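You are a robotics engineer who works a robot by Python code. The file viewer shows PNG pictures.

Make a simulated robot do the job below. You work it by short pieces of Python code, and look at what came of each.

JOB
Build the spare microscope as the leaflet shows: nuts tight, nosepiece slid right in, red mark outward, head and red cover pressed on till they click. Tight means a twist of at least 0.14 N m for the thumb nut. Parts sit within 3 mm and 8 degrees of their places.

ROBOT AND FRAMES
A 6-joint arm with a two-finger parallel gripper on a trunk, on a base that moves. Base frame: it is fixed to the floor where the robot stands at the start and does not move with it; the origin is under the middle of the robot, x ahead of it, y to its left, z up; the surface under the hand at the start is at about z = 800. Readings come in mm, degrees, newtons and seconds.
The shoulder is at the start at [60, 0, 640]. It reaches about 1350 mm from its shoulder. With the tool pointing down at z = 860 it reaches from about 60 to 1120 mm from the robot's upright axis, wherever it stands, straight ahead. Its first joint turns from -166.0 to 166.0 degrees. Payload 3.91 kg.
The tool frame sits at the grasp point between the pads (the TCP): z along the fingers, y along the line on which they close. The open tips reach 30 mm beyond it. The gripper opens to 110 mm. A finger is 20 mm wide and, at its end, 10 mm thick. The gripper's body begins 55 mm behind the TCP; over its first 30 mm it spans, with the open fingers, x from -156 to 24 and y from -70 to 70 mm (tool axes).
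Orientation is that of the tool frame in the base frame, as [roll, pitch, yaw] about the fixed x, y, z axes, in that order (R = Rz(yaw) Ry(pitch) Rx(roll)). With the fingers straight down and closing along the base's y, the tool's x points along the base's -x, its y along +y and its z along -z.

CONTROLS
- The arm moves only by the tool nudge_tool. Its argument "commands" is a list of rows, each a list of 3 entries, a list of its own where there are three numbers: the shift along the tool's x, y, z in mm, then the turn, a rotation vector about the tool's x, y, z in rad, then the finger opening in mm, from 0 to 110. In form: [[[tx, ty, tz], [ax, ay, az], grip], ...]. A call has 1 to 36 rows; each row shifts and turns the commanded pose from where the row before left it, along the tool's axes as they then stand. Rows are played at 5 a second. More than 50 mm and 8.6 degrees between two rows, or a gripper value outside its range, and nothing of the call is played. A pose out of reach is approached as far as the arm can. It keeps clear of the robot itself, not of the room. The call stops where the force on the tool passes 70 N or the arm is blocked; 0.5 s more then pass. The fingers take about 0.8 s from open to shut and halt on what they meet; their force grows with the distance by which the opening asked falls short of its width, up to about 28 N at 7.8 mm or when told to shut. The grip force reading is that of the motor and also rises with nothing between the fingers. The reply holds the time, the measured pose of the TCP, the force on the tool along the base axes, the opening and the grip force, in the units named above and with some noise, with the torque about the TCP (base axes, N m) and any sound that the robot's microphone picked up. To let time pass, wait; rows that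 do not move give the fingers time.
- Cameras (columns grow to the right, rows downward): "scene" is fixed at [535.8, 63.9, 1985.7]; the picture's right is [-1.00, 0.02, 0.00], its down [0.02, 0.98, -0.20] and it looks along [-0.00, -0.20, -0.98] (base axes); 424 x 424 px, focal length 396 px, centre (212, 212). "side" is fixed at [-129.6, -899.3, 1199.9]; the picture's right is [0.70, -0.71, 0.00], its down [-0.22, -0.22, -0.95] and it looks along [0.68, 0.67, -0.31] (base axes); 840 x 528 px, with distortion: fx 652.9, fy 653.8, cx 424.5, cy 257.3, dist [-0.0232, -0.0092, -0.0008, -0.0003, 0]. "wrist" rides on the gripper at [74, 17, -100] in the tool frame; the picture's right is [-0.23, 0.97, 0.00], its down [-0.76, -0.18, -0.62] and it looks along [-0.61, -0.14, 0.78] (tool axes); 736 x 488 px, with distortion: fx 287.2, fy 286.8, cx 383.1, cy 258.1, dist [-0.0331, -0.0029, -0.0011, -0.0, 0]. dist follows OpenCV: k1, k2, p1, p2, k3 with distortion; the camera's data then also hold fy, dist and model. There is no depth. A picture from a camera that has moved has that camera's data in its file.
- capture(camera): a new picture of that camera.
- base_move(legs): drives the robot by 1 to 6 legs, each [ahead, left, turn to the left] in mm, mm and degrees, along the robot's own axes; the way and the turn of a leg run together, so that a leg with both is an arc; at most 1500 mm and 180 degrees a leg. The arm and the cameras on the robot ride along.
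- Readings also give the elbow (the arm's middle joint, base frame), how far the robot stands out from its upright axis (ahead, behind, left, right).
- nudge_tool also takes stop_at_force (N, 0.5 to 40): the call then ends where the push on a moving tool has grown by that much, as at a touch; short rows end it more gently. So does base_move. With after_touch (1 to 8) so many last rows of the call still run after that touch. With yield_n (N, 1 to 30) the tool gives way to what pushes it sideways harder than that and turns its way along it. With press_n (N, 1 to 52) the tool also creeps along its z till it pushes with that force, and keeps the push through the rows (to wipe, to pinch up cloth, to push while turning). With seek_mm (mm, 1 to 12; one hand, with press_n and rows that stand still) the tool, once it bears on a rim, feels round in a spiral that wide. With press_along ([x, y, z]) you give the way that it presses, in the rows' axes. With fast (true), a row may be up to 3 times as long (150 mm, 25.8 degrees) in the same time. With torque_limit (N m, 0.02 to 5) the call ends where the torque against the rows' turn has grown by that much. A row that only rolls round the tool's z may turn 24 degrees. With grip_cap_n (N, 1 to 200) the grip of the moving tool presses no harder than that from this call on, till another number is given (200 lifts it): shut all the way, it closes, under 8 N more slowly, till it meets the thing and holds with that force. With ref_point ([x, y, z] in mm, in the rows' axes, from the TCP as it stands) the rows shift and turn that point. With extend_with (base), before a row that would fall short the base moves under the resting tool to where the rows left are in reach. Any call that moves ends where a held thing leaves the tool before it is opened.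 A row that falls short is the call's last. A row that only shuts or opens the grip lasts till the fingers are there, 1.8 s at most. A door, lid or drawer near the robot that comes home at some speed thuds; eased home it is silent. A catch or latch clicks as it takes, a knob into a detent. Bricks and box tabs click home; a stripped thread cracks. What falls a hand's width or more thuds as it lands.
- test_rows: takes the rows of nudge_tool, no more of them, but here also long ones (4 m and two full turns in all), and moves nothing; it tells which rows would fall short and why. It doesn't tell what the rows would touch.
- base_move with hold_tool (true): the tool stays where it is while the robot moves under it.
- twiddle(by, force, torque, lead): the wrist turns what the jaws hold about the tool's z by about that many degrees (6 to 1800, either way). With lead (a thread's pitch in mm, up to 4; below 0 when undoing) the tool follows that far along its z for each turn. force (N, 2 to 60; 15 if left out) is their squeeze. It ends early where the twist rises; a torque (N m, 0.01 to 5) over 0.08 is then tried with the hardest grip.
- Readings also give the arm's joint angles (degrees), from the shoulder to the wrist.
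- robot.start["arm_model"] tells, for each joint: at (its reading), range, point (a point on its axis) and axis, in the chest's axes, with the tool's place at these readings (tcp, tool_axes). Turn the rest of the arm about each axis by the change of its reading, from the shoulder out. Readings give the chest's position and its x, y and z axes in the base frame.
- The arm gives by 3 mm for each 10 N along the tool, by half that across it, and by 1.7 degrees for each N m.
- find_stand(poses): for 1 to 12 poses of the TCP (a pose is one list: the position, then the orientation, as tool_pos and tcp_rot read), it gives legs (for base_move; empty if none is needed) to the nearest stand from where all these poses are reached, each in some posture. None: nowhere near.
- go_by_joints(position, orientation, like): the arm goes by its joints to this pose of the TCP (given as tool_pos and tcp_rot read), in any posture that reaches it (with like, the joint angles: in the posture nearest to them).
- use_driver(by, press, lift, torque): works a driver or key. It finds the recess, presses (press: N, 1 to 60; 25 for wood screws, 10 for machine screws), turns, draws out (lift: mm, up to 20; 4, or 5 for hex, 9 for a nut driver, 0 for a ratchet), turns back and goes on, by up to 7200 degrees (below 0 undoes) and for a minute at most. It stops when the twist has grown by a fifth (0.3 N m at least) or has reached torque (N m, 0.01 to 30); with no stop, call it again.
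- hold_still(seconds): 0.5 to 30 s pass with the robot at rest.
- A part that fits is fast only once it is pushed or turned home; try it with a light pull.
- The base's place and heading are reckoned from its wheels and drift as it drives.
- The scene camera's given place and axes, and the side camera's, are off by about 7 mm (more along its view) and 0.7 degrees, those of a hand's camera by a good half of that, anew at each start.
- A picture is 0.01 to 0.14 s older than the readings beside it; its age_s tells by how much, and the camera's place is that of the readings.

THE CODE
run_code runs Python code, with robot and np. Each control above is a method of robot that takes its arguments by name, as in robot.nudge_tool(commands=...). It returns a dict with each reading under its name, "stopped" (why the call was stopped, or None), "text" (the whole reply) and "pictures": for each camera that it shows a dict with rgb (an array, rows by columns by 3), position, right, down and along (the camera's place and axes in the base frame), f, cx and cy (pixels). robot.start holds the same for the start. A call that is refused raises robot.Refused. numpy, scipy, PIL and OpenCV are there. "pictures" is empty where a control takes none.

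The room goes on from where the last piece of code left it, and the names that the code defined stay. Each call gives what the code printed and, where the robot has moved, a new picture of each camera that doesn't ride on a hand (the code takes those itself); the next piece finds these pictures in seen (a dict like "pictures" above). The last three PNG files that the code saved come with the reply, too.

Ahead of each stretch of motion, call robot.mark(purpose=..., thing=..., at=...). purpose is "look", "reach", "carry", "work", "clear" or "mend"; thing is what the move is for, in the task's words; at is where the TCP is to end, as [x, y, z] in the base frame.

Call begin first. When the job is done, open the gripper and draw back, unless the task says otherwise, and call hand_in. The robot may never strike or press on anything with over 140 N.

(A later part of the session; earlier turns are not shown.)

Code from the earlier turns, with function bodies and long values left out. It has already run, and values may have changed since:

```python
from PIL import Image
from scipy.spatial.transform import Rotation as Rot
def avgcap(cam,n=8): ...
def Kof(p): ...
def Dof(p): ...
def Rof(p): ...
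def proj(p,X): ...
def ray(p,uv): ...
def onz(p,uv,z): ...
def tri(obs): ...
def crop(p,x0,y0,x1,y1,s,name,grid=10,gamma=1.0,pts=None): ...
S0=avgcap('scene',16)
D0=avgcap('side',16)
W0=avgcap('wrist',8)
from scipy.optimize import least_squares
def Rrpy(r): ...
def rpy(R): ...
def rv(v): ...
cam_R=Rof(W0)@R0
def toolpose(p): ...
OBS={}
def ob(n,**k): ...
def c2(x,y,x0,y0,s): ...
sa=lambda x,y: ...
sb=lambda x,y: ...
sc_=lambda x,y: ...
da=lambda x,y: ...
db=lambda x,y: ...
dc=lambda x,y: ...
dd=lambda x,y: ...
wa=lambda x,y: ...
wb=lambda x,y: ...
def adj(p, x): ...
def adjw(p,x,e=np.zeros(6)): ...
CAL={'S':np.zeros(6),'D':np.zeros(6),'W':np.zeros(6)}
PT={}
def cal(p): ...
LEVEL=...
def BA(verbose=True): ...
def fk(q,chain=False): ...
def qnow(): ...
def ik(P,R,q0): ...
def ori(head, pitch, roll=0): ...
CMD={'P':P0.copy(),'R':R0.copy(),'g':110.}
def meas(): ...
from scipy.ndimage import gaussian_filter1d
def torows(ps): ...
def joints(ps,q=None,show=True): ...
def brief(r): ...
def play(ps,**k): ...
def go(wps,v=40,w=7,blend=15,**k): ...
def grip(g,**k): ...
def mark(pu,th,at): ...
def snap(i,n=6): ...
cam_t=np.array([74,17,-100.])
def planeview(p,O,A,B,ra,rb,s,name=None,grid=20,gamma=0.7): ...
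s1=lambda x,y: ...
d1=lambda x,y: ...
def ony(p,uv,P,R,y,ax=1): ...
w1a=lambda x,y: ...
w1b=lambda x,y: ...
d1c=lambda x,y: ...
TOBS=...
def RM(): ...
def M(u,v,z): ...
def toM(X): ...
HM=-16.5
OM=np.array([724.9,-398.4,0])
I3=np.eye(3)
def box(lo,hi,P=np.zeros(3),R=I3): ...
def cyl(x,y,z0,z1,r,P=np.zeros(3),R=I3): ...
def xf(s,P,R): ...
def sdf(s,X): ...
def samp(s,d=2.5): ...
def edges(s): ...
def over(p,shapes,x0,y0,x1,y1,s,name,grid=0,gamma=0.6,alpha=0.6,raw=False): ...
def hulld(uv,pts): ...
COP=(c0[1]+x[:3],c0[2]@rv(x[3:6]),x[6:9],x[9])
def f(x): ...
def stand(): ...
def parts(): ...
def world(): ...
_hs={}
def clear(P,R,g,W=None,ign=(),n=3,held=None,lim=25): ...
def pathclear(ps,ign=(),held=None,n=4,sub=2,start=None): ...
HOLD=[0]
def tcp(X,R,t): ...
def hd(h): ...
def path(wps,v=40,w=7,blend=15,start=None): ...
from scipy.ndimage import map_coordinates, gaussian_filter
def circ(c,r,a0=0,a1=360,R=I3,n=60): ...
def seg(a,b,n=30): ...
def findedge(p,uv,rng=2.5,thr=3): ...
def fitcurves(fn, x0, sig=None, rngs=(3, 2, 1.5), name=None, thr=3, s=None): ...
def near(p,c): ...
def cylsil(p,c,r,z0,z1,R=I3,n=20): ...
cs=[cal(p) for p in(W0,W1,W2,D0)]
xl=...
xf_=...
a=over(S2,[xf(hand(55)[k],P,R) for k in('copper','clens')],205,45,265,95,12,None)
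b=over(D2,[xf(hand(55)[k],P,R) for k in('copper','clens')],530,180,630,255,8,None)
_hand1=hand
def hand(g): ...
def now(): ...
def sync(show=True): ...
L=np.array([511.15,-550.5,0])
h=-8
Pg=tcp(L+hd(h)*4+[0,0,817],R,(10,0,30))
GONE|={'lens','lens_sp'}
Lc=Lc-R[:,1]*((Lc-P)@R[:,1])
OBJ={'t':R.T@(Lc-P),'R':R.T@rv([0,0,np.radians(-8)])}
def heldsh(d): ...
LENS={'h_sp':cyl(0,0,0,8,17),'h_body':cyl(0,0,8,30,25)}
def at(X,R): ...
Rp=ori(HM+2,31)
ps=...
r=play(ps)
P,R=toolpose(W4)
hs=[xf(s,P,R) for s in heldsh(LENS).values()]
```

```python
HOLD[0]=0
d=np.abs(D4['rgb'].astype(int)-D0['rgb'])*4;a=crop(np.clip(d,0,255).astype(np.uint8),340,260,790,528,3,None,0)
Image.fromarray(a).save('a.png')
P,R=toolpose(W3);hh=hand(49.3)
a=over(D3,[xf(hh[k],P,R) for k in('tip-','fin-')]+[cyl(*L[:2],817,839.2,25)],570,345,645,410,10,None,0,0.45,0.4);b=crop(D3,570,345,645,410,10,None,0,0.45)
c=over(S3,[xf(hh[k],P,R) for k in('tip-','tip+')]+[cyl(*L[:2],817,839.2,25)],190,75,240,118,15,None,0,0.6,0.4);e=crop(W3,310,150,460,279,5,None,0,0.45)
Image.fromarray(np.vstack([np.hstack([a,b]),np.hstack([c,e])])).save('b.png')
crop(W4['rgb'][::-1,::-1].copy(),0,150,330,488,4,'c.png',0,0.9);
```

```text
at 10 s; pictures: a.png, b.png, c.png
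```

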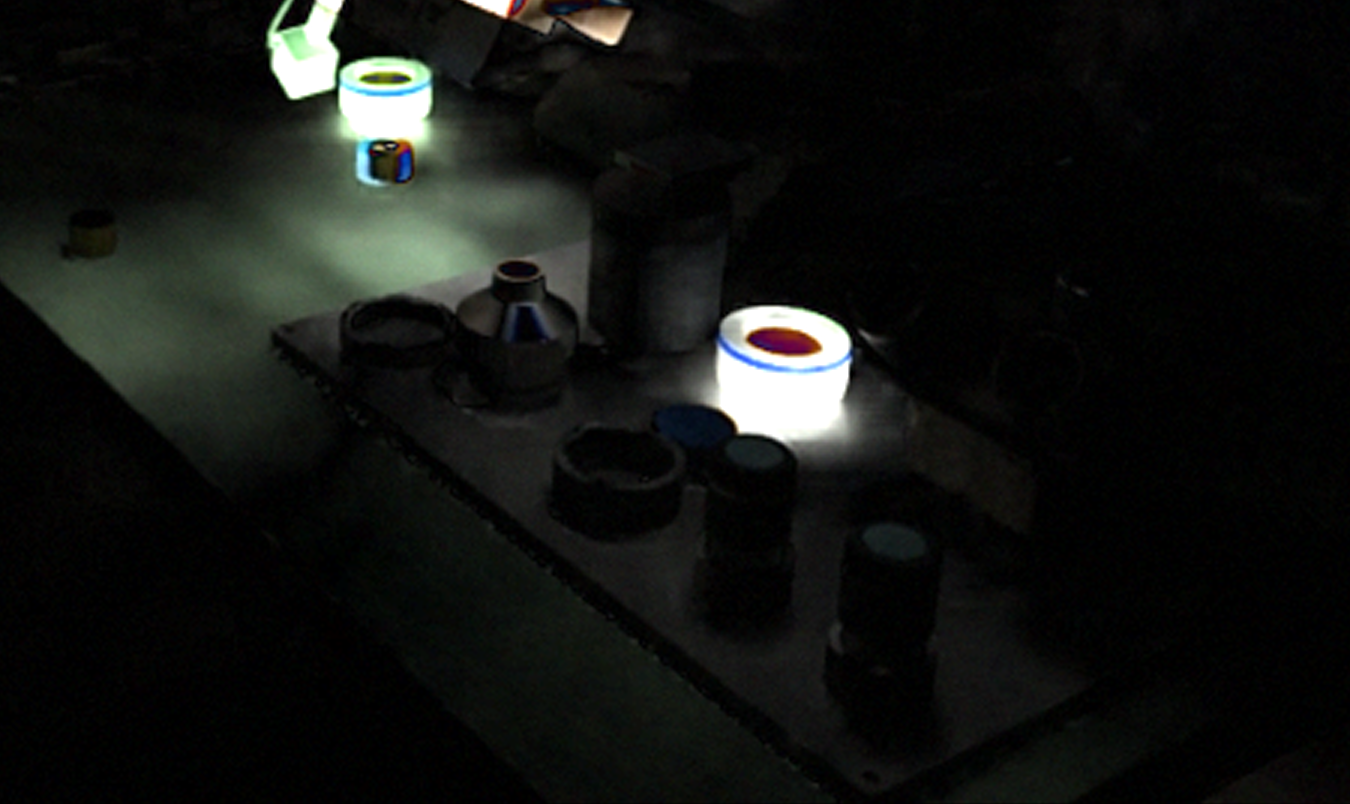

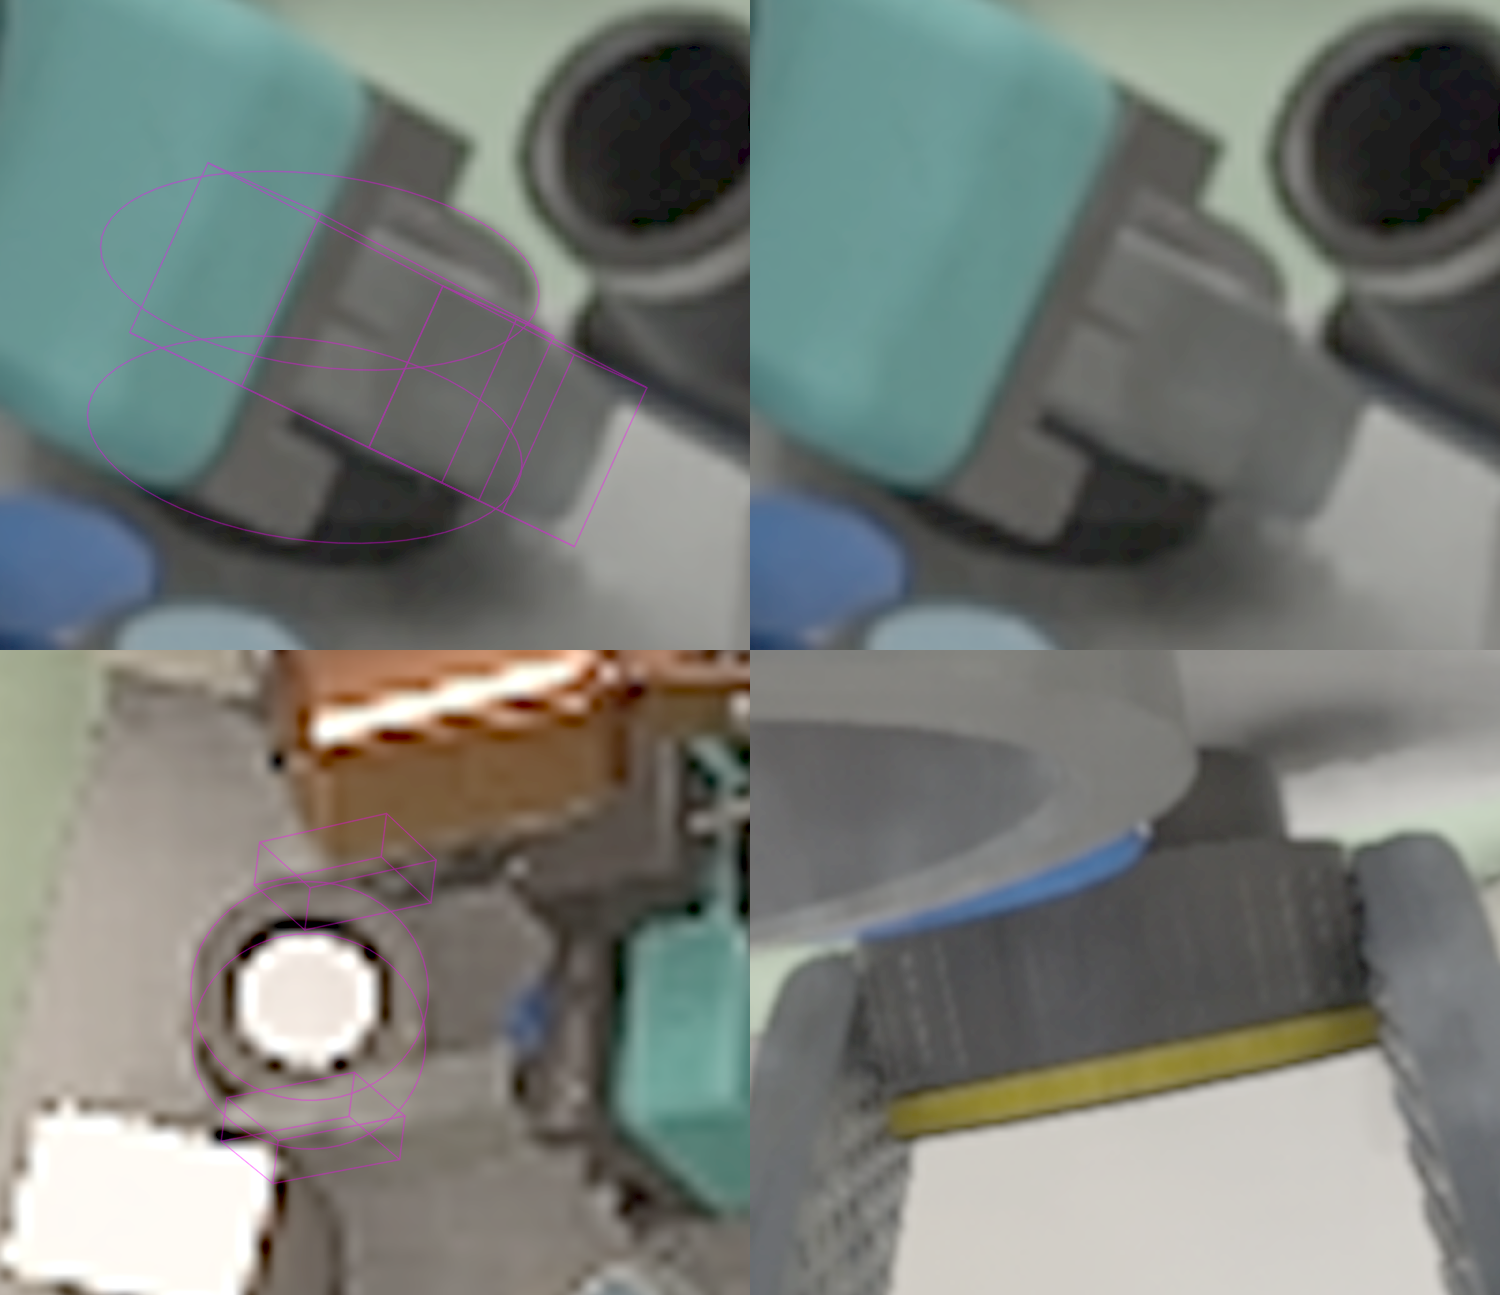

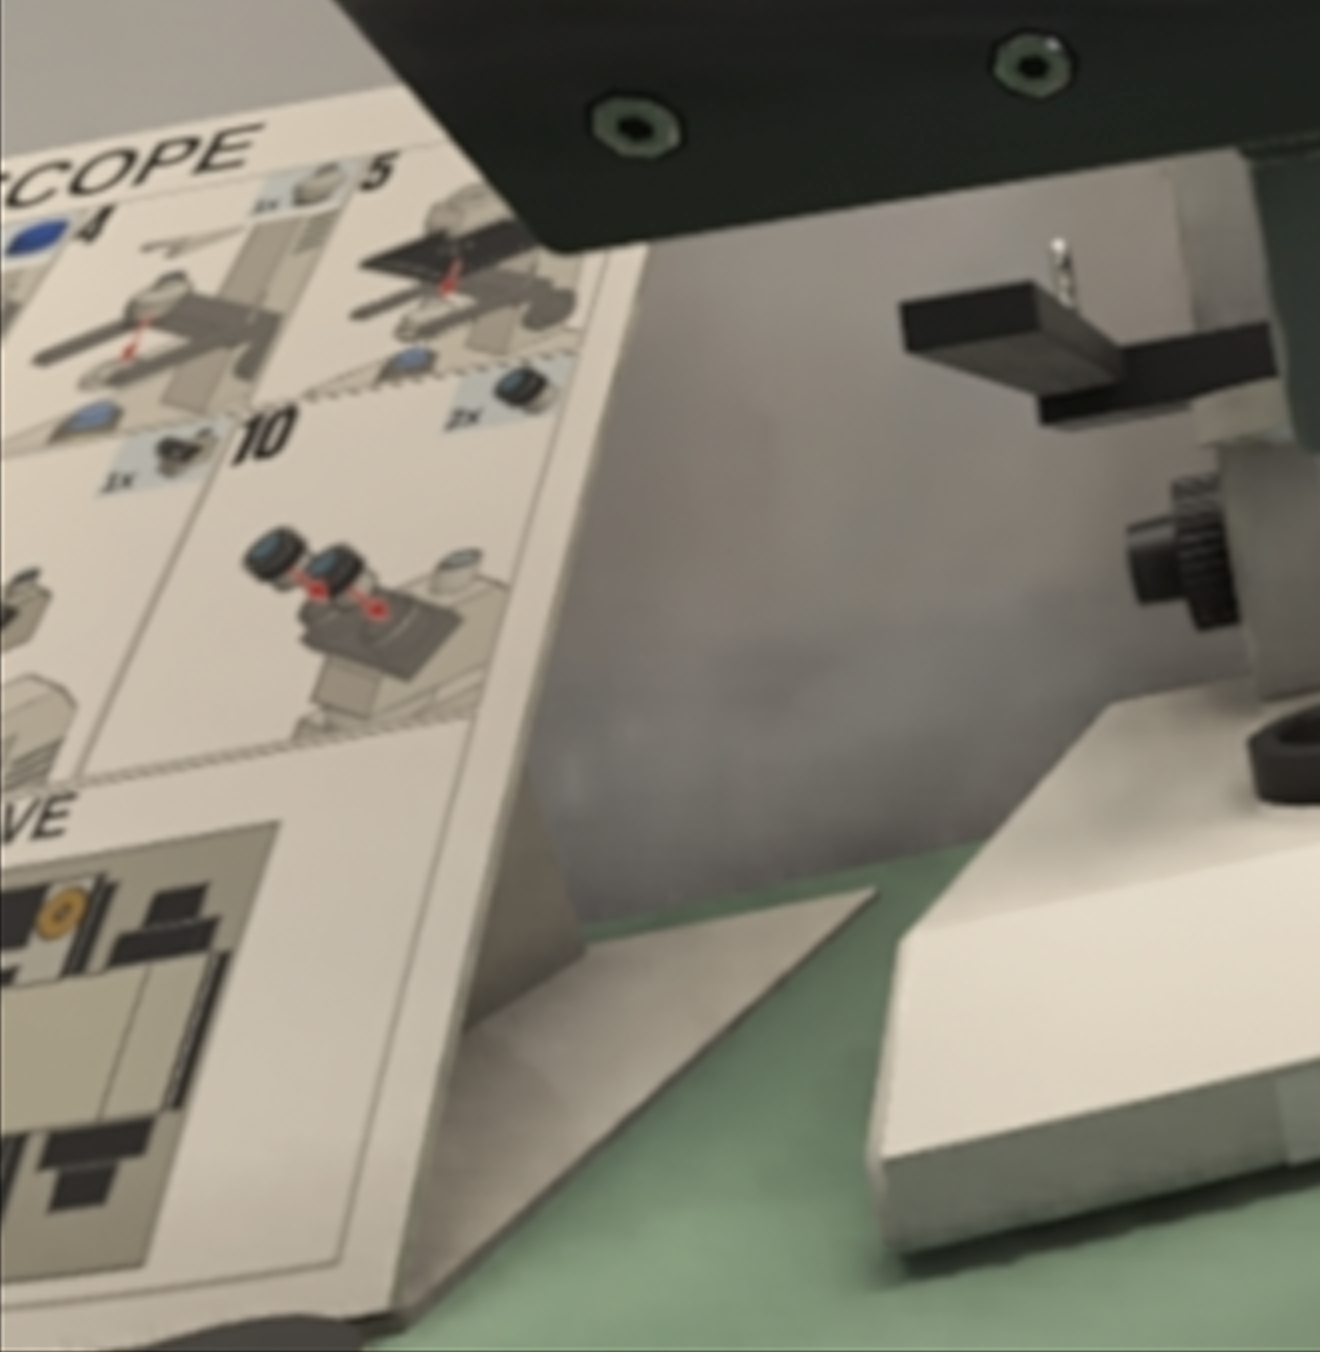

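```python
def proj(p,X):
    if '_R' not in p or p['_R'][1] is not p['right']: p['_R']=(Rof(p),p['right'])
    c=(np.atleast_2d(np.array(X,float))-p['position'])@p['_R'][0].T;x=c[:,0]/c[:,2];y=c[:,1]/c[:,2];k1,k2,p1,p2,k3=Dof(p);r2=x*x+y*y;q=1+k1*r2+k2*r2*r2
    return np.c_[p['f']*(x*q+2*p1*x*y+p2*(r2+2*x*x))+p['cx'],p.get('fy',p['f'])*(y*q+p1*(r2+2*y*y)+2*p2*x*y)+p['cy']]
crop(W4,230,20,540,310,5,'a.png',10,0.6)
crop(W2,430,150,700,320,5.5,'b.png',10,0.6)
crop(W2,100,160,400,400,5,'c.png',10,0.5);
```

```text
at 10 s; pictures: a.png, b.png, c.png
```

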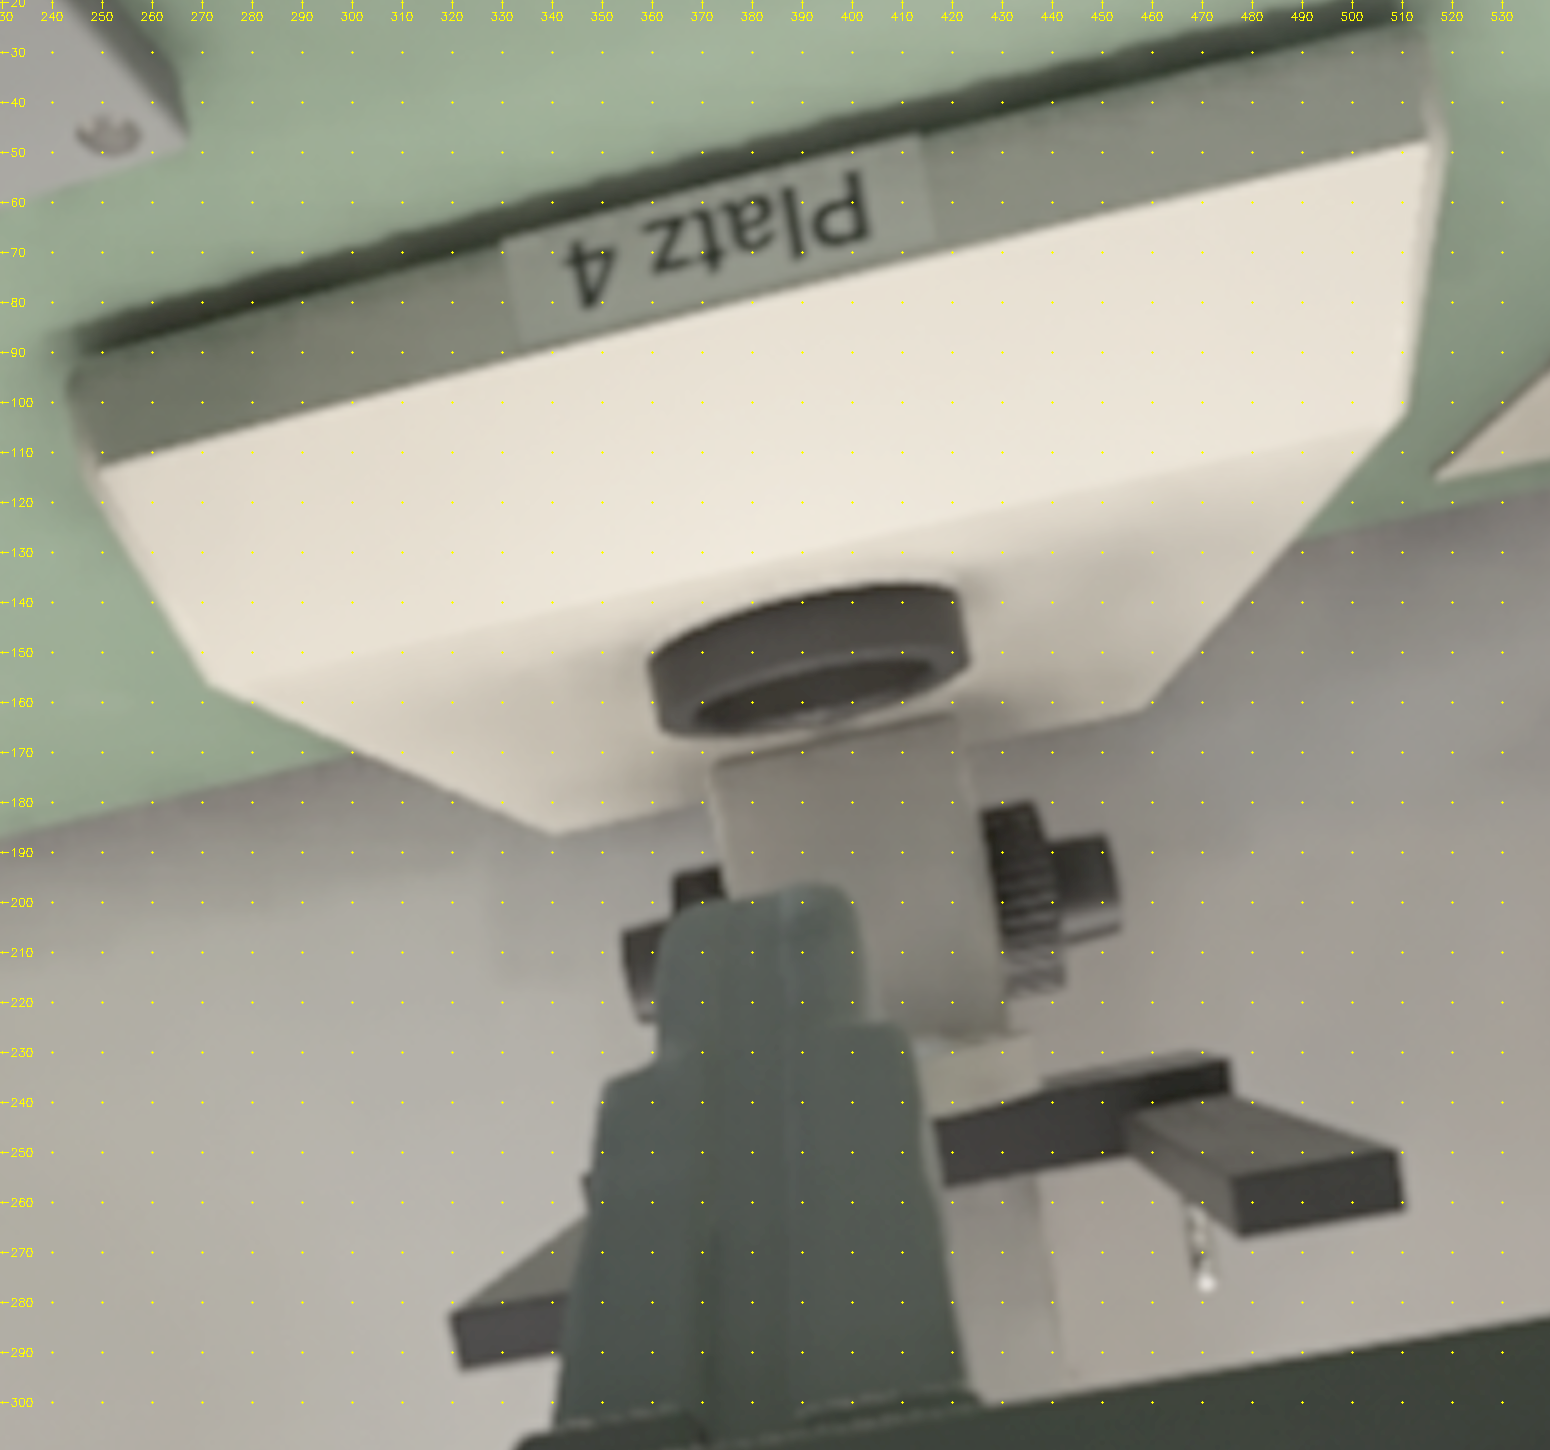

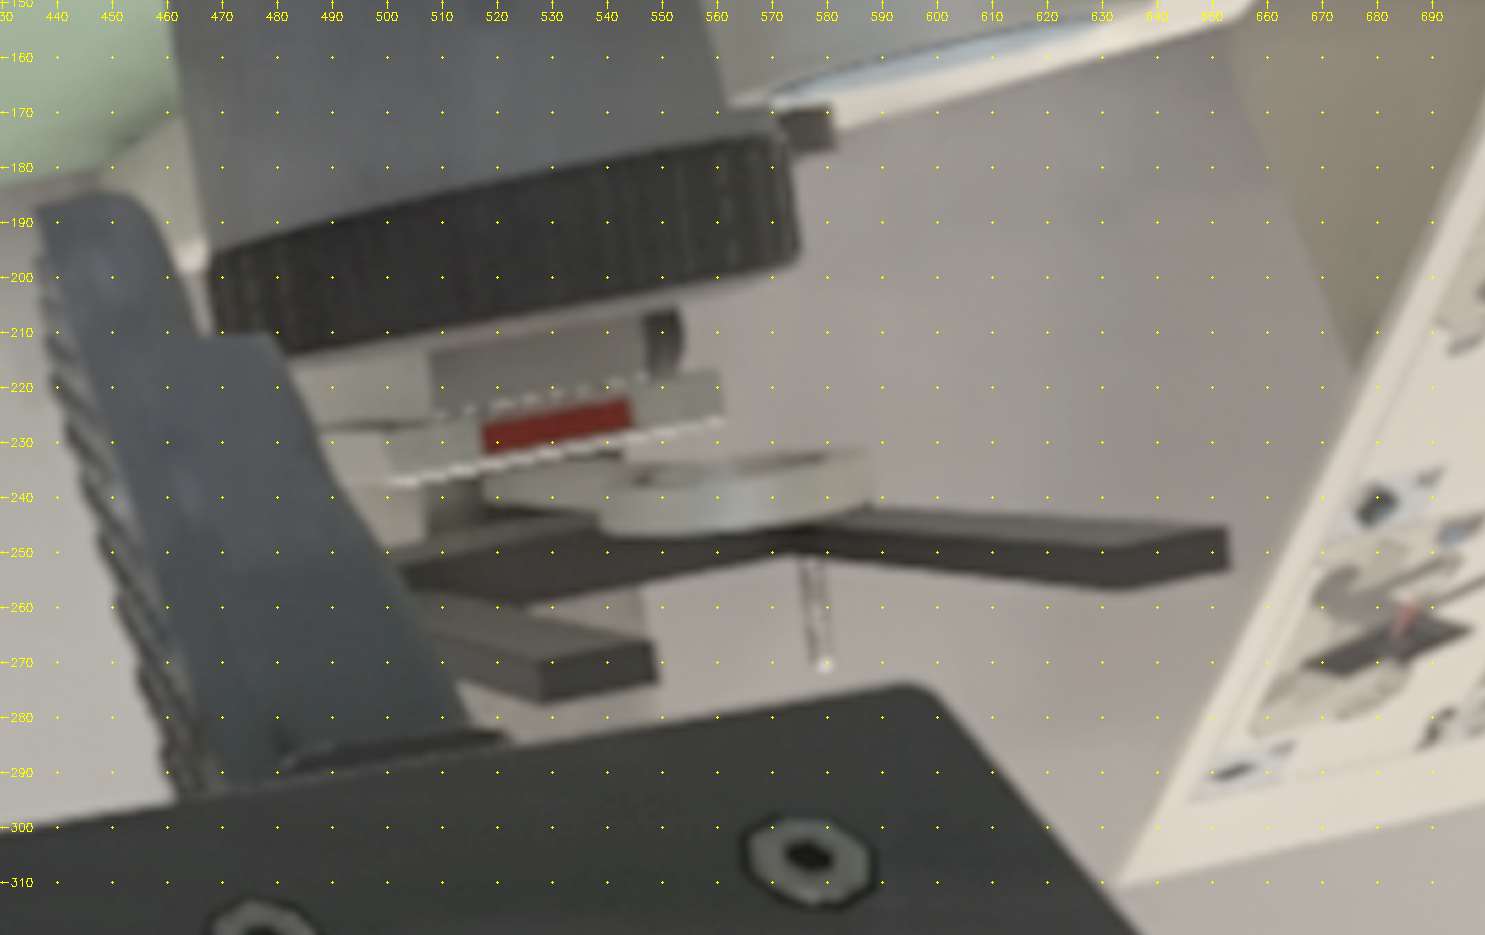

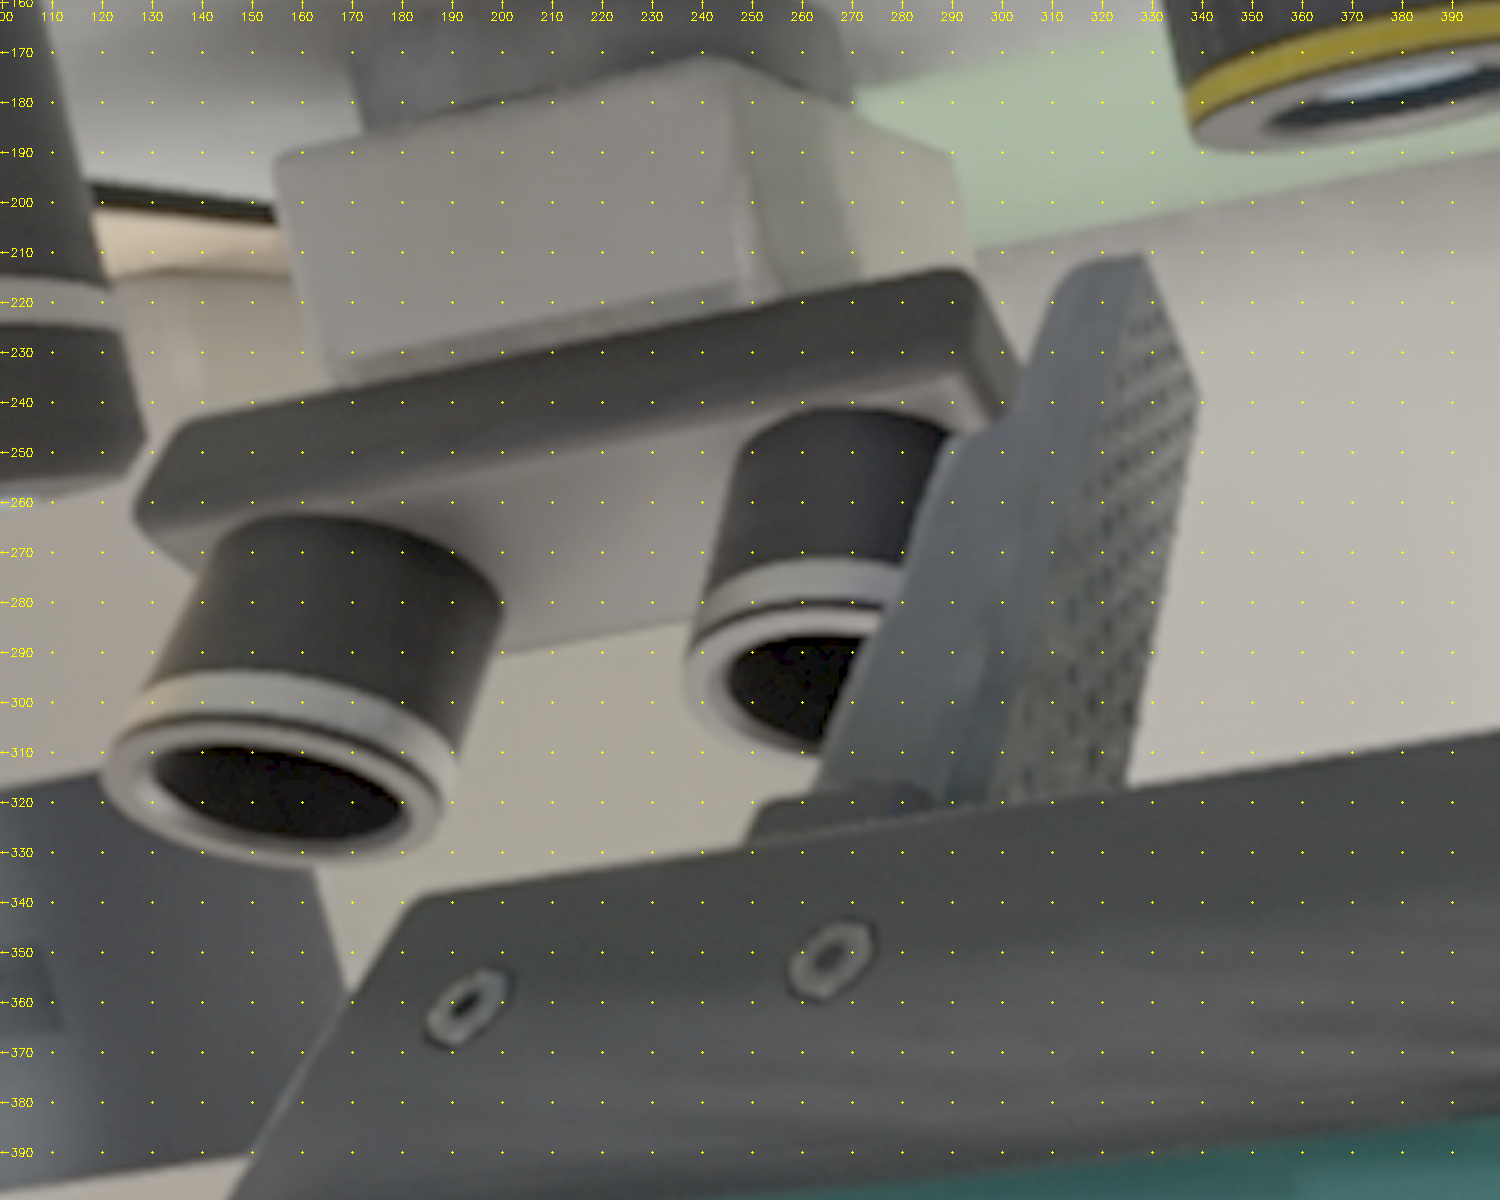

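```python
class Trk(dict):
    used=None
    def __getitem__(s,k):
        if s.used is not None: s.used.add(k)
        return dict.__getitem__(s,k)
T=Trk();PRI={};FE=[]
def par(k,v,sig=50.,mean=None):
    v=np.atleast_1d(np.array(v,float));T[k]=v.copy();PRI[k]=(v.copy() if mean is None else np.zeros(len(v))+mean,np.zeros(len(v))+sig)
SC=np.array([1,1,1,.01,.01,.01])
par('cS',CAL['S']/SC,[6,6,6,1,1,1],0);par('cD',CAL['D']/SC,[6,6,6,1,1,1],0);par('cW',CAL['W']/SC,[3.5]*3+[.6]*3,0)
_tp={}
def tp(i):
    k=f'e{i}'
    if k not in T: par(k,np.zeros(6),[.2]*3+[.04]*3)
    if i not in _tp: _tp[i]=toolpose(globals()[f'W{i}'])
    P,R=_tp[i];e=T[k]*SC;return P+e[:3],rv(e[3:])@R
def cam(v):
    p=globals()[v]
    if '_f' not in p: p['_f']=gaussian_filter(p['rgb'].astype(float),(0.5,0.5,0))
    if v[0]!='W': return adj(p,T['c'+v[0]]*SC)
    P,R=tp(v[1:]);x=T['cW']*SC;q=dict(p);q['position']=P+R@(cam_t+x[:3]);q['right'],q['down'],q['along']=(cam_R@rv(x[3:6]).T)@R.T;return q
def fpt(v,fn,uv,sig=.5,tag=''): FE.append(dict(v=v,fn=fn,uv=np.array(uv,float),sig=sig,tag=tag))
def fed(v,fn,sig=.25,tag=''): FE.append(dict(v=v,fn=fn,sig=sig,tag=tag))
def fcon(fn,sig,tag=''): FE.append(dict(v=None,fn=fn,sig=sig,tag=tag))
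def intool(i,X): P,R=tp(str(i));return np.array(X,float)@R.T+P
def inM(X): m=T['M'];return np.array(X,float)@rv([0,0,np.radians(m[2])]).T+[m[0],m[1],0]
def res(F):
    if F['v'] is None: return np.atleast_1d(F['fn']())
    uv=proj(cam(F['v']),F['fn']())
    if 'uv' in F: return (uv-F['uv']).ravel()
    e,n,ok=F['E'];return ((uv-e)*n).sum(1)[ok]
def solve(rngs=(1.5,1.5,1.2),show=0.7,only=None,tags=None):
    FF=[F for F in FE if tags is None or F['tag'].startswith(tags)]
    for rng in rngs:
        for F in FF:
            if F['v'] and 'uv' not in F: c=cam(F['v']);F['E']=findedge(c,proj(c,F['fn']()),rng) if rng else (0,0,None)
        blocks=[]
        for F in FF:
            if 'E' in F and (F['E'][2] is None or F['E'][2].sum()<3): continue
            T.used=set();r=res(F);ks=[k for k in T.used if only is None or k in only];T.used=None;J={}
            for k in ks:
                c=[]
                for j in range(len(T[k])):
                    T[k][j]+=1e-3;c.append((res(F)-r)/1e-3);T[k][j]-=1e-3
                J[k]=np.array(c).T
            w=1/F['sig']**2/(1+(r/(0.7 if 'E' in F else 3*F['sig']))**2)*(min(1,3/len(r)) if 'E' in F else 1);blocks.append((r,J,w));F['r']=r
        keys=sorted({k for b in blocks for k in b[1]});ix={};n=0
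        for k in keys: ix[k]=np.arange(n,n+len(T[k]));n+=len(T[k])
        A=np.zeros((n,n));b=np.zeros(n)
        for k in keys: A[ix[k],ix[k]]+=1/PRI[k][1]**2;b[ix[k]]+=(PRI[k][0]-T[k])/PRI[k][1]**2
        for r,J,w in blocks:
            if not J: continue
            i=np.concatenate([ix[k] for k in J]);JJ=np.hstack(list(J.values()));A[np.ix_(i,i)]+=JJ.T@(JJ*w[:,None]);b[i]-=JJ.T@(w*r)
        C=np.linalg.inv(A);d=C@b
        for k in keys: T[k]+=d[ix[k]]
    global SD,OM,HM
    SD={k:np.sqrt(np.diag(C)[ix[k]]) for k in keys}
    for k in 'SDW': CAL[k]=T['c'+k]*SC
    OM=np.array([*T['M'][:2],0]);HM=T['M'][2]
    for k in PT:
        if k in T: PT[k]=T[k].copy()
    if show: print([(F['v'],F['tag'],round(float(np.median(abs(F['r'])) if 'E' in F else abs(F['r']).max()),1)) for F in FF if 'r' in F and (np.median(abs(F['r']))>show if 'E' in F else abs(F['r']).max()>1.7*show)])
def pr(*ks):
    for k in ks: print(k,T[k],'+-',SD.get(k))
def showfit(v,x0,y0,x1,y1,s,name,tags=None,gamma=0.6):
    c=cam(v);uv=np.vstack([proj(c,F['fn']()) for F in FE if F['v']==v and (tags is None or F['tag'].startswith(tags))]);return crop(c,x0,y0,x1,y1,s,name,0,gamma,uv)
w4=lambda x,y:c2(x,y,230,20,5);w2a=lambda x,y:c2(x,y,430,150,5.5);w2b=lambda x,y:c2(x,y,100,160,5)
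ob('forkL_o',W4=w4(1406,1211),W2=w2a(1232,571));ob('forkL_i',W4=w4(1240,1238),W2=w2a(1126,592));ob('forkR_o',W4=w4(461,1372),W2=w2a(542,706));ob('forkR_i',W2=w2a(660,683))
ob('studL_top',W4=w4(1208,1290),W2=w2a(823,672));ob('t_bl',W4=w4(109,136));ob('np_fr',W2=w2a(389,487));ob('np_fl',W2=w2a(726,422));ob('tubeR',W2=w2b(281,792))
ob('studR_top',D=da(803,599));ob('studR_bot',D=da(791,716))
ob('toeL',W4=w4(1428,143),W1=w1a(1390,299));ob('lab4',W4=w4(586,306),W1=w1a(822,386));ob('labP',W4=w4(853,174),W1=w1a(1008,313))
par('M',[*OM[:2],HM]);par('fork',[-44,46,70,937,945]);par('stud',[66,60,978.5],[.5,.2,5]);par('ringL',[843,851,25.5,19]);par('ringC',[911.5,921,25.5,19]);par('arm',[-30,29,1099.5,1111.5]);par('ztray',[809.3])
MP={'forkL_o':lambda:T['fork'][[0,2,4]],'forkL_i':lambda:T['fork'][[0,1,4]],'forkR_o':lambda:T['fork'][[0,2,4]]*[1,-1,1],'forkR_i':lambda:T['fork'][[0,1,4]]*[1,-1,1],
 'studL_top':lambda:T['stud'],'studR_top':lambda:T['stud']*[1,-1,1],'studL_bot':lambda:[*T['stud'][:2],T['fork'][4]],'studR_bot':lambda:[*(T['stud'][:2]*[1,-1]),T['fork'][4]],
 'ringC':lambda:[0,0,T['ringC'][1]],'ringH':lambda:[0,0,T['arm'][3]],'arm_fl':lambda:T['arm'][:3],'arm_fr':lambda:T['arm'][:3]*[1,-1,1]}
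for k in list(MP)+['ringL']: PT.pop(k,None)
for n,o in OBS.items():
    if n=='ringL': continue
    vv={('S0' if v=='S' else 'D0' if v=='D' else v):uv for v,uv in o.items()}
    if n in MP: fn=lambda n=n:inM(MP[n]())
    else: par(n,tri([(cal(globals()[v]),uv) for v,uv in vv.items()])[0]);fn=lambda n=n:T[n]
    for v,uv in vv.items(): fpt(v,fn,uv,.35 if v[0]=='S' else .5,n)
for n in LEVEL[0]: fcon(lambda n=n:T[n][2]-T['ztray'][0],.25,'lev')
for a,b in[('nutA','nutB'),('eyeL','eyeR'),('st_hR','st_c'),('st_hL','st_c'),('tubeL','tubeR'),('bar_hL','bar_hR'),('np_fr','np_fl'),('np_fr','np_br'),('np_fr','np_bl')]: fcon(lambda a=a,b=b:T[a][2]-T[b][2],.3,'lev')
# hand
par('ftip',[10,30],[.3,.5]);par('rail',[21,-66,65]);par('scr',[21,-75,50,28],[2,20,20,20])
for v,tv,t,uv in TOBS: fpt(v if v[0]=='W' else v+tv[1:],lambda t=t,tv=tv:intool(tv[1:],(np.sign(t[0])*T['ftip'][0],t[1],T['ftip'][1])),uv,.8,'tip')
for t,uv in[((1,27.4),w2a(35,206)),((1,-27.4),w2b(1143,253)),((-1,-27.4),w2b(1202,392))]: fpt('W2',lambda t=t:intool(2,(t[0]*T['ftip'][0],t[1],T['ftip'][1])),uv,.7,'tip')
fpt('W4',lambda:intool(4,(T['ftip'][0],0,T['ftip'][1])),w4(760,896),2,'tip')
for j,sg,uv in[(2,1,w2a(808,856)),(3,1,wb(904,446)),(3,-1,w2b(829,956)),(2,-1,w2b(464,1005))]: fpt('W2',lambda j=j,sg=sg:intool(2,(T['scr'][0],sg*T['scr'][j],T['scr'][1])),uv,.5,'scr')
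fed('W2',lambda:intool(2,seg((T['rail'][0],-20,T['rail'][1]),(T['rail'][0],20,T['rail'][1]))),.2,'rail')
fed('W2',lambda:intool(2,seg((T['rail'][0],42,T['rail'][1]),(T['rail'][0],56,T['rail'][1]))),.2,'rail')
fed('W2',lambda:intool(2,seg((T['rail'][0],-42,T['rail'][1]),(T['rail'][0],-56,T['rail'][1]))),.2,'rail')
solve((0,0,0));pr('cW','cD','cS','M','fork','stud','ftip','scr','e0','e1','e2','e4','ztray')
P,R=tp('2');print([ony(cam('W2'),uv,P,R,T['scr'][0],0) for uv in(w2a(925,682),w2b(415,897),w2b(1300,763))])
```

```text
[('W1', 'np_fl', 1.3), ('D0', 'np_br', 1.3), ('W0', 'forkR_o', 2.0), ('W0', 'forkR_i', 1.6), ('D0', 'tip', 2.3), ('W0', 'tip', 1.6), ('W2', 'tip', 1.7), ('W4', 'tip', 1.3)]
cW [ 2.43 -0.85 -2.37 -0.41 -1.38 -0.27] +- [0.28 0.21 0.59 0.09 0.15 0.1 ]
cD [ 6.1   9.2  -2.12  0.66 -0.36  0.22] +- [1.22 0.96 1.25 0.1  0.16 0.13]
cS [-1.73 -4.03  6.78  0.08  1.22 -0.71] +- [3.15 2.3  1.84 0.19 0.27 0.15]
M [ 726.06 -398.17  -16.03] +- [0.7  0.37 0.17]
fork [-43.84  46.25  69.19 937.   945.54] +- [ 0.53  0.23  0.22 50.    0.32]
stud [ 66.06  60.01 979.59] +- [0.41 0.18 0.47]
ftip [ 9.53 29.17] +- [0.14 0.43]
scr [ 23.37 -63.27  45.68  25.07] +- [0.55 0.65 0.49 0.28]
e0 [ 0.19  0.08  0.02  0.03 -0.03  0.01] +- [0.19 0.19 0.19 0.04 0.04 0.04]
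e1 [-0.04  0.19 -0.14 -0.01  0.02  0.01] +- [0.17 0.15 0.15 0.04 0.04 0.04]
e2 [-0.02 -0.36  0.06  0.01  0.   -0.03] +- [0.18 0.16 0.17 0.04 0.04 0.04]
e4 [-0.14  0.08  0.05  0.   -0.    0.  ] +- [0.19 0.19 0.17 0.04 0.04 0.04]
ztray [809.51] +- [0.47]
[array([ 23.37,  54.17, -55.51]), array([ 23.37, -53.29, -55.68]), array([ 23.37,  -1.82, -55.58])]
at 10 s; pictures: none, as the robot has not moved
```

```python
par('rail',[23.4,-55.6,54],[1,1,5]);PRI['rail']=(np.array([23.5,-55,54]),np.array([.7,.5,5]))
par('lens0',xl);par('filt0',xf_)
for v in('W0','W1','W2','D0'): fed(v,lambda:circ(T['lens0'][:3],T['lens0'][3],-100,80),tag='lens0')
for v in('W1','W2','D0'): fed(v,lambda:circ(T['lens0'][:3],T['lens0'][4]),tag='lens0')
fed('W0',lambda:circ(T['lens0'][[0,1,5]],T['lens0'][6]),tag='lens0');fcon(lambda:T['lens']-T['lens0'][[0,1,5]],.3)
for v in('W0','D0'): fed(v,lambda:circ(T['filt0'][:3],T['filt0'][3]),.4,tag='filt0')
fed('W2',lambda:circ(T['filt0'][:3],T['filt0'][3],-100,160),.5,tag='filt0')
for v in('W0','W1','W4','D0'):
    a=near(cam(v),OM)-HM
    fed(v,lambda a=a:inM(circ((0,0,T['ringL'][0]),T['ringL'][2],a-85,a+85)),tag='ringL');fed(v,lambda a=a:inM(circ((0,0,T['ringL'][1]),T['ringL'][2],a+90,a+270)),tag='ringL')
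    if v in('W4','W1'): fed(v,lambda a=a:inM(circ((0,0,T['ringL'][1]),T['ringL'][3],a-60,a+60)),tag='ringLi')
def fk_edge(v,a,b):  # corners of the fork arms as (u or 0 for tip, v index with sign, z index)
    f=lambda c:(c[0] or T['fork'][0],np.sign(c[1])*T['fork'][abs(c[1])],T['fork'][c[2]])
    fed(v,lambda:inM(seg(f(a),f(b),24)[3:-3]),tag='fork')
for v in('W4','W2'):
    fk_edge(v,(0,1,4),(0,2,4));fk_edge(v,(0,2,3),(0,2,4));fk_edge(v,(0,2,3),(40,2,3));fk_edge(v,(0,1,4),(40,1,4));fk_edge(v,(0,1,3),(0,2,3))
fk_edge('W4',(0,-2,3),(0,-2,4));fk_edge('W4',(0,-2,3),(30,-2,3));fk_edge('W2',(0,-1,4),(0,-2,4));fk_edge('W2',(0,-1,3),(0,-1,4))
for v in('D0',):
    fk_edge(v,(0,2,4),(60,2,4));fk_edge(v,(0,1,3),(30,1,3));fk_edge(v,(0,2,3),(0,2,4));fk_edge(v,(0,-1,4),(20,-1,4));fk_edge(v,(0,-2,3),(30,-2,3));fk_edge(v,(0,-1,3),(0,-1,4))
fk_edge('W1',(0,1,3),(0,2,3));fk_edge('W1',(0,2,3),(0,2,4));fk_edge('W1',(0,1,3),(10,1,3))
for a in(1,2): fk_edge('S0',(0,a,4),(40,a,4))
par('toe',[-69,820,-46])
for v,a,b in(('W4',-70,70),('W1',-20,70)): 
    fed(v,lambda a=a,b=b:inM(seg((T['toe'][0],a,T['toe'][1]),(T['toe'][0],b,T['toe'][1]))),.15,tag='toe')
tl=toM(T['toeL']);T['toe'][:2]=tl[[0,2]];print(tl)
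par('cupA',[*onz(cal(S0),sb(582,807),825),19.5]);T['cupA'][:]=fitcurves(lambda x:[(cam(v),circ(x[:3],x[3])) for v in('W0','W2','D0')],T['cupA'],rngs=(4,3,2))
for v in('W0','W2','D0'): fed(v,lambda:circ(T['cupA'][:3],T['cupA'][3]),tag='cupA')
fed('W3',lambda:circ(T['cupA'][:3],T['cupA'][3],-40,190),.5,tag='cupA')
solve((3,2,1.5,1.2));pr('cW','cD','cS','M','fork','stud','ringL','ftip','scr','rail','e0','e1','e2','e3','e4','ztray','lens0','filt0','toe')
a=showfit('W4',300,40,530,310,3.5,None);b=showfit('W1',500,40,700,310,3.5,None);Image.fromarray(np.hstack([a,b])).save('a.png')
showfit('W3',0,100,450,280,3,'b.png')
X,e=tri([(cam('S4'),(170,198)),(cam('D4'),(468.5,285.3))]);print(X,e)
xl2=fitcurves(lambda x:[(cam(v),circ(x[:3],r)) for v in('S4','D4') for r in(24.9,16.2)],[X[0],X[1],835.3],[5,5,.5],name='c.png');print(toM(xl2))
```

```text
[-68.09  80.5  820.28]
fit [ 408.88 -544.27  827.08   18.91] med 0.18 n 182
[('D0', 'np_fl', 1.2), ('D0', 'np_br', 1.3), ('W0', 'forkR_o', 2.7), ('W0', 'forkR_i', 2.4), ('D0', 'u_fl', 1.2), ('D0', 'u_br', 1.2), ('D0', 'tip', 2.1), ('W0', 'tip', 1.4), ('W2', 'tip', 1.8), ('W4', 'tip', 1.4), ('S0', 'fork', 0.8)]
cW [ 2.15 -0.71 -2.83 -0.4  -1.2  -0.12] +- [0.23 0.18 0.42 0.05 0.09 0.06]
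cD [ 5.95 10.51 -0.16  0.59 -0.11  0.02] +- [0.88 0.76 0.96 0.08 0.11 0.09]
cS [ 2.6  -3.53  7.85  0.08  1.48 -0.95] +- [2.95 2.21 1.66 0.18 0.26 0.12]
M [ 727.51 -398.38  -16.1 ] +- [0.46 0.28 0.09]
fork [-44.12  46.21  69.42 936.94 945.94] +- [0.26 0.12 0.11 0.25 0.25]
stud [ 65.66  60.   979.51] +- [0.34 0.17 0.43]
ringL [842.26 852.11  26.15  21.04] +- [0.29 0.29 0.16 0.44]
ftip [ 9.51 28.87] +- [0.14 0.36]
scr [ 23.1  -63.58  45.75  25.12] +- [0.51 0.52 0.44 0.25]
rail [ 22.83 -55.38  54.  ] +- [0.51 0.42 5.  ]
e0 [ 0.33  0.21 -0.    0.04 -0.04  0.02] +- [0.19 0.18 0.19 0.04 0.04 0.04]
e1 [-0.    0.04 -0.16 -0.02  0.03 -0.01] +- [0.15 0.13 0.14 0.04 0.04 0.03]
e2 [-0.09 -0.47  0.03  0.02  0.   -0.05] +- [0.16 0.13 0.12 0.04 0.04 0.03]
e3 [-0.02 -0.09  0.04 -0.    0.    0.  ] +- [0.2  0.17 0.15 0.04 0.04 0.04]
e4 [-0.23  0.3   0.08 -0.01  0.01  0.02] +- [0.17 0.17 0.14 0.04 0.04 0.04]
ztray [809.49] +- [0.39]
lens0 [ 511.05 -550.51  839.64   25.13   16.06  836.61   14.48] +- [0.4  0.22 0.26 0.13 0.1  0.53 0.25]
filt0 [ 452.45 -548.13  823.84   15.6 ] +- [0.58 0.3  0.35 0.19]
toe [-68.98 819.7  -46.  ] +- [ 0.86  0.52 50.  ]
[ 641.69 -228.26  830.43] [array([-0.4, -0.4]), array([-0.9,  0.2])]
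fit [ 641.49 -226.35  835.94] med 0.66 n 237
[-130.37  141.42  835.94]
at 10 s; pictures: a.png, b.png, c.png
```

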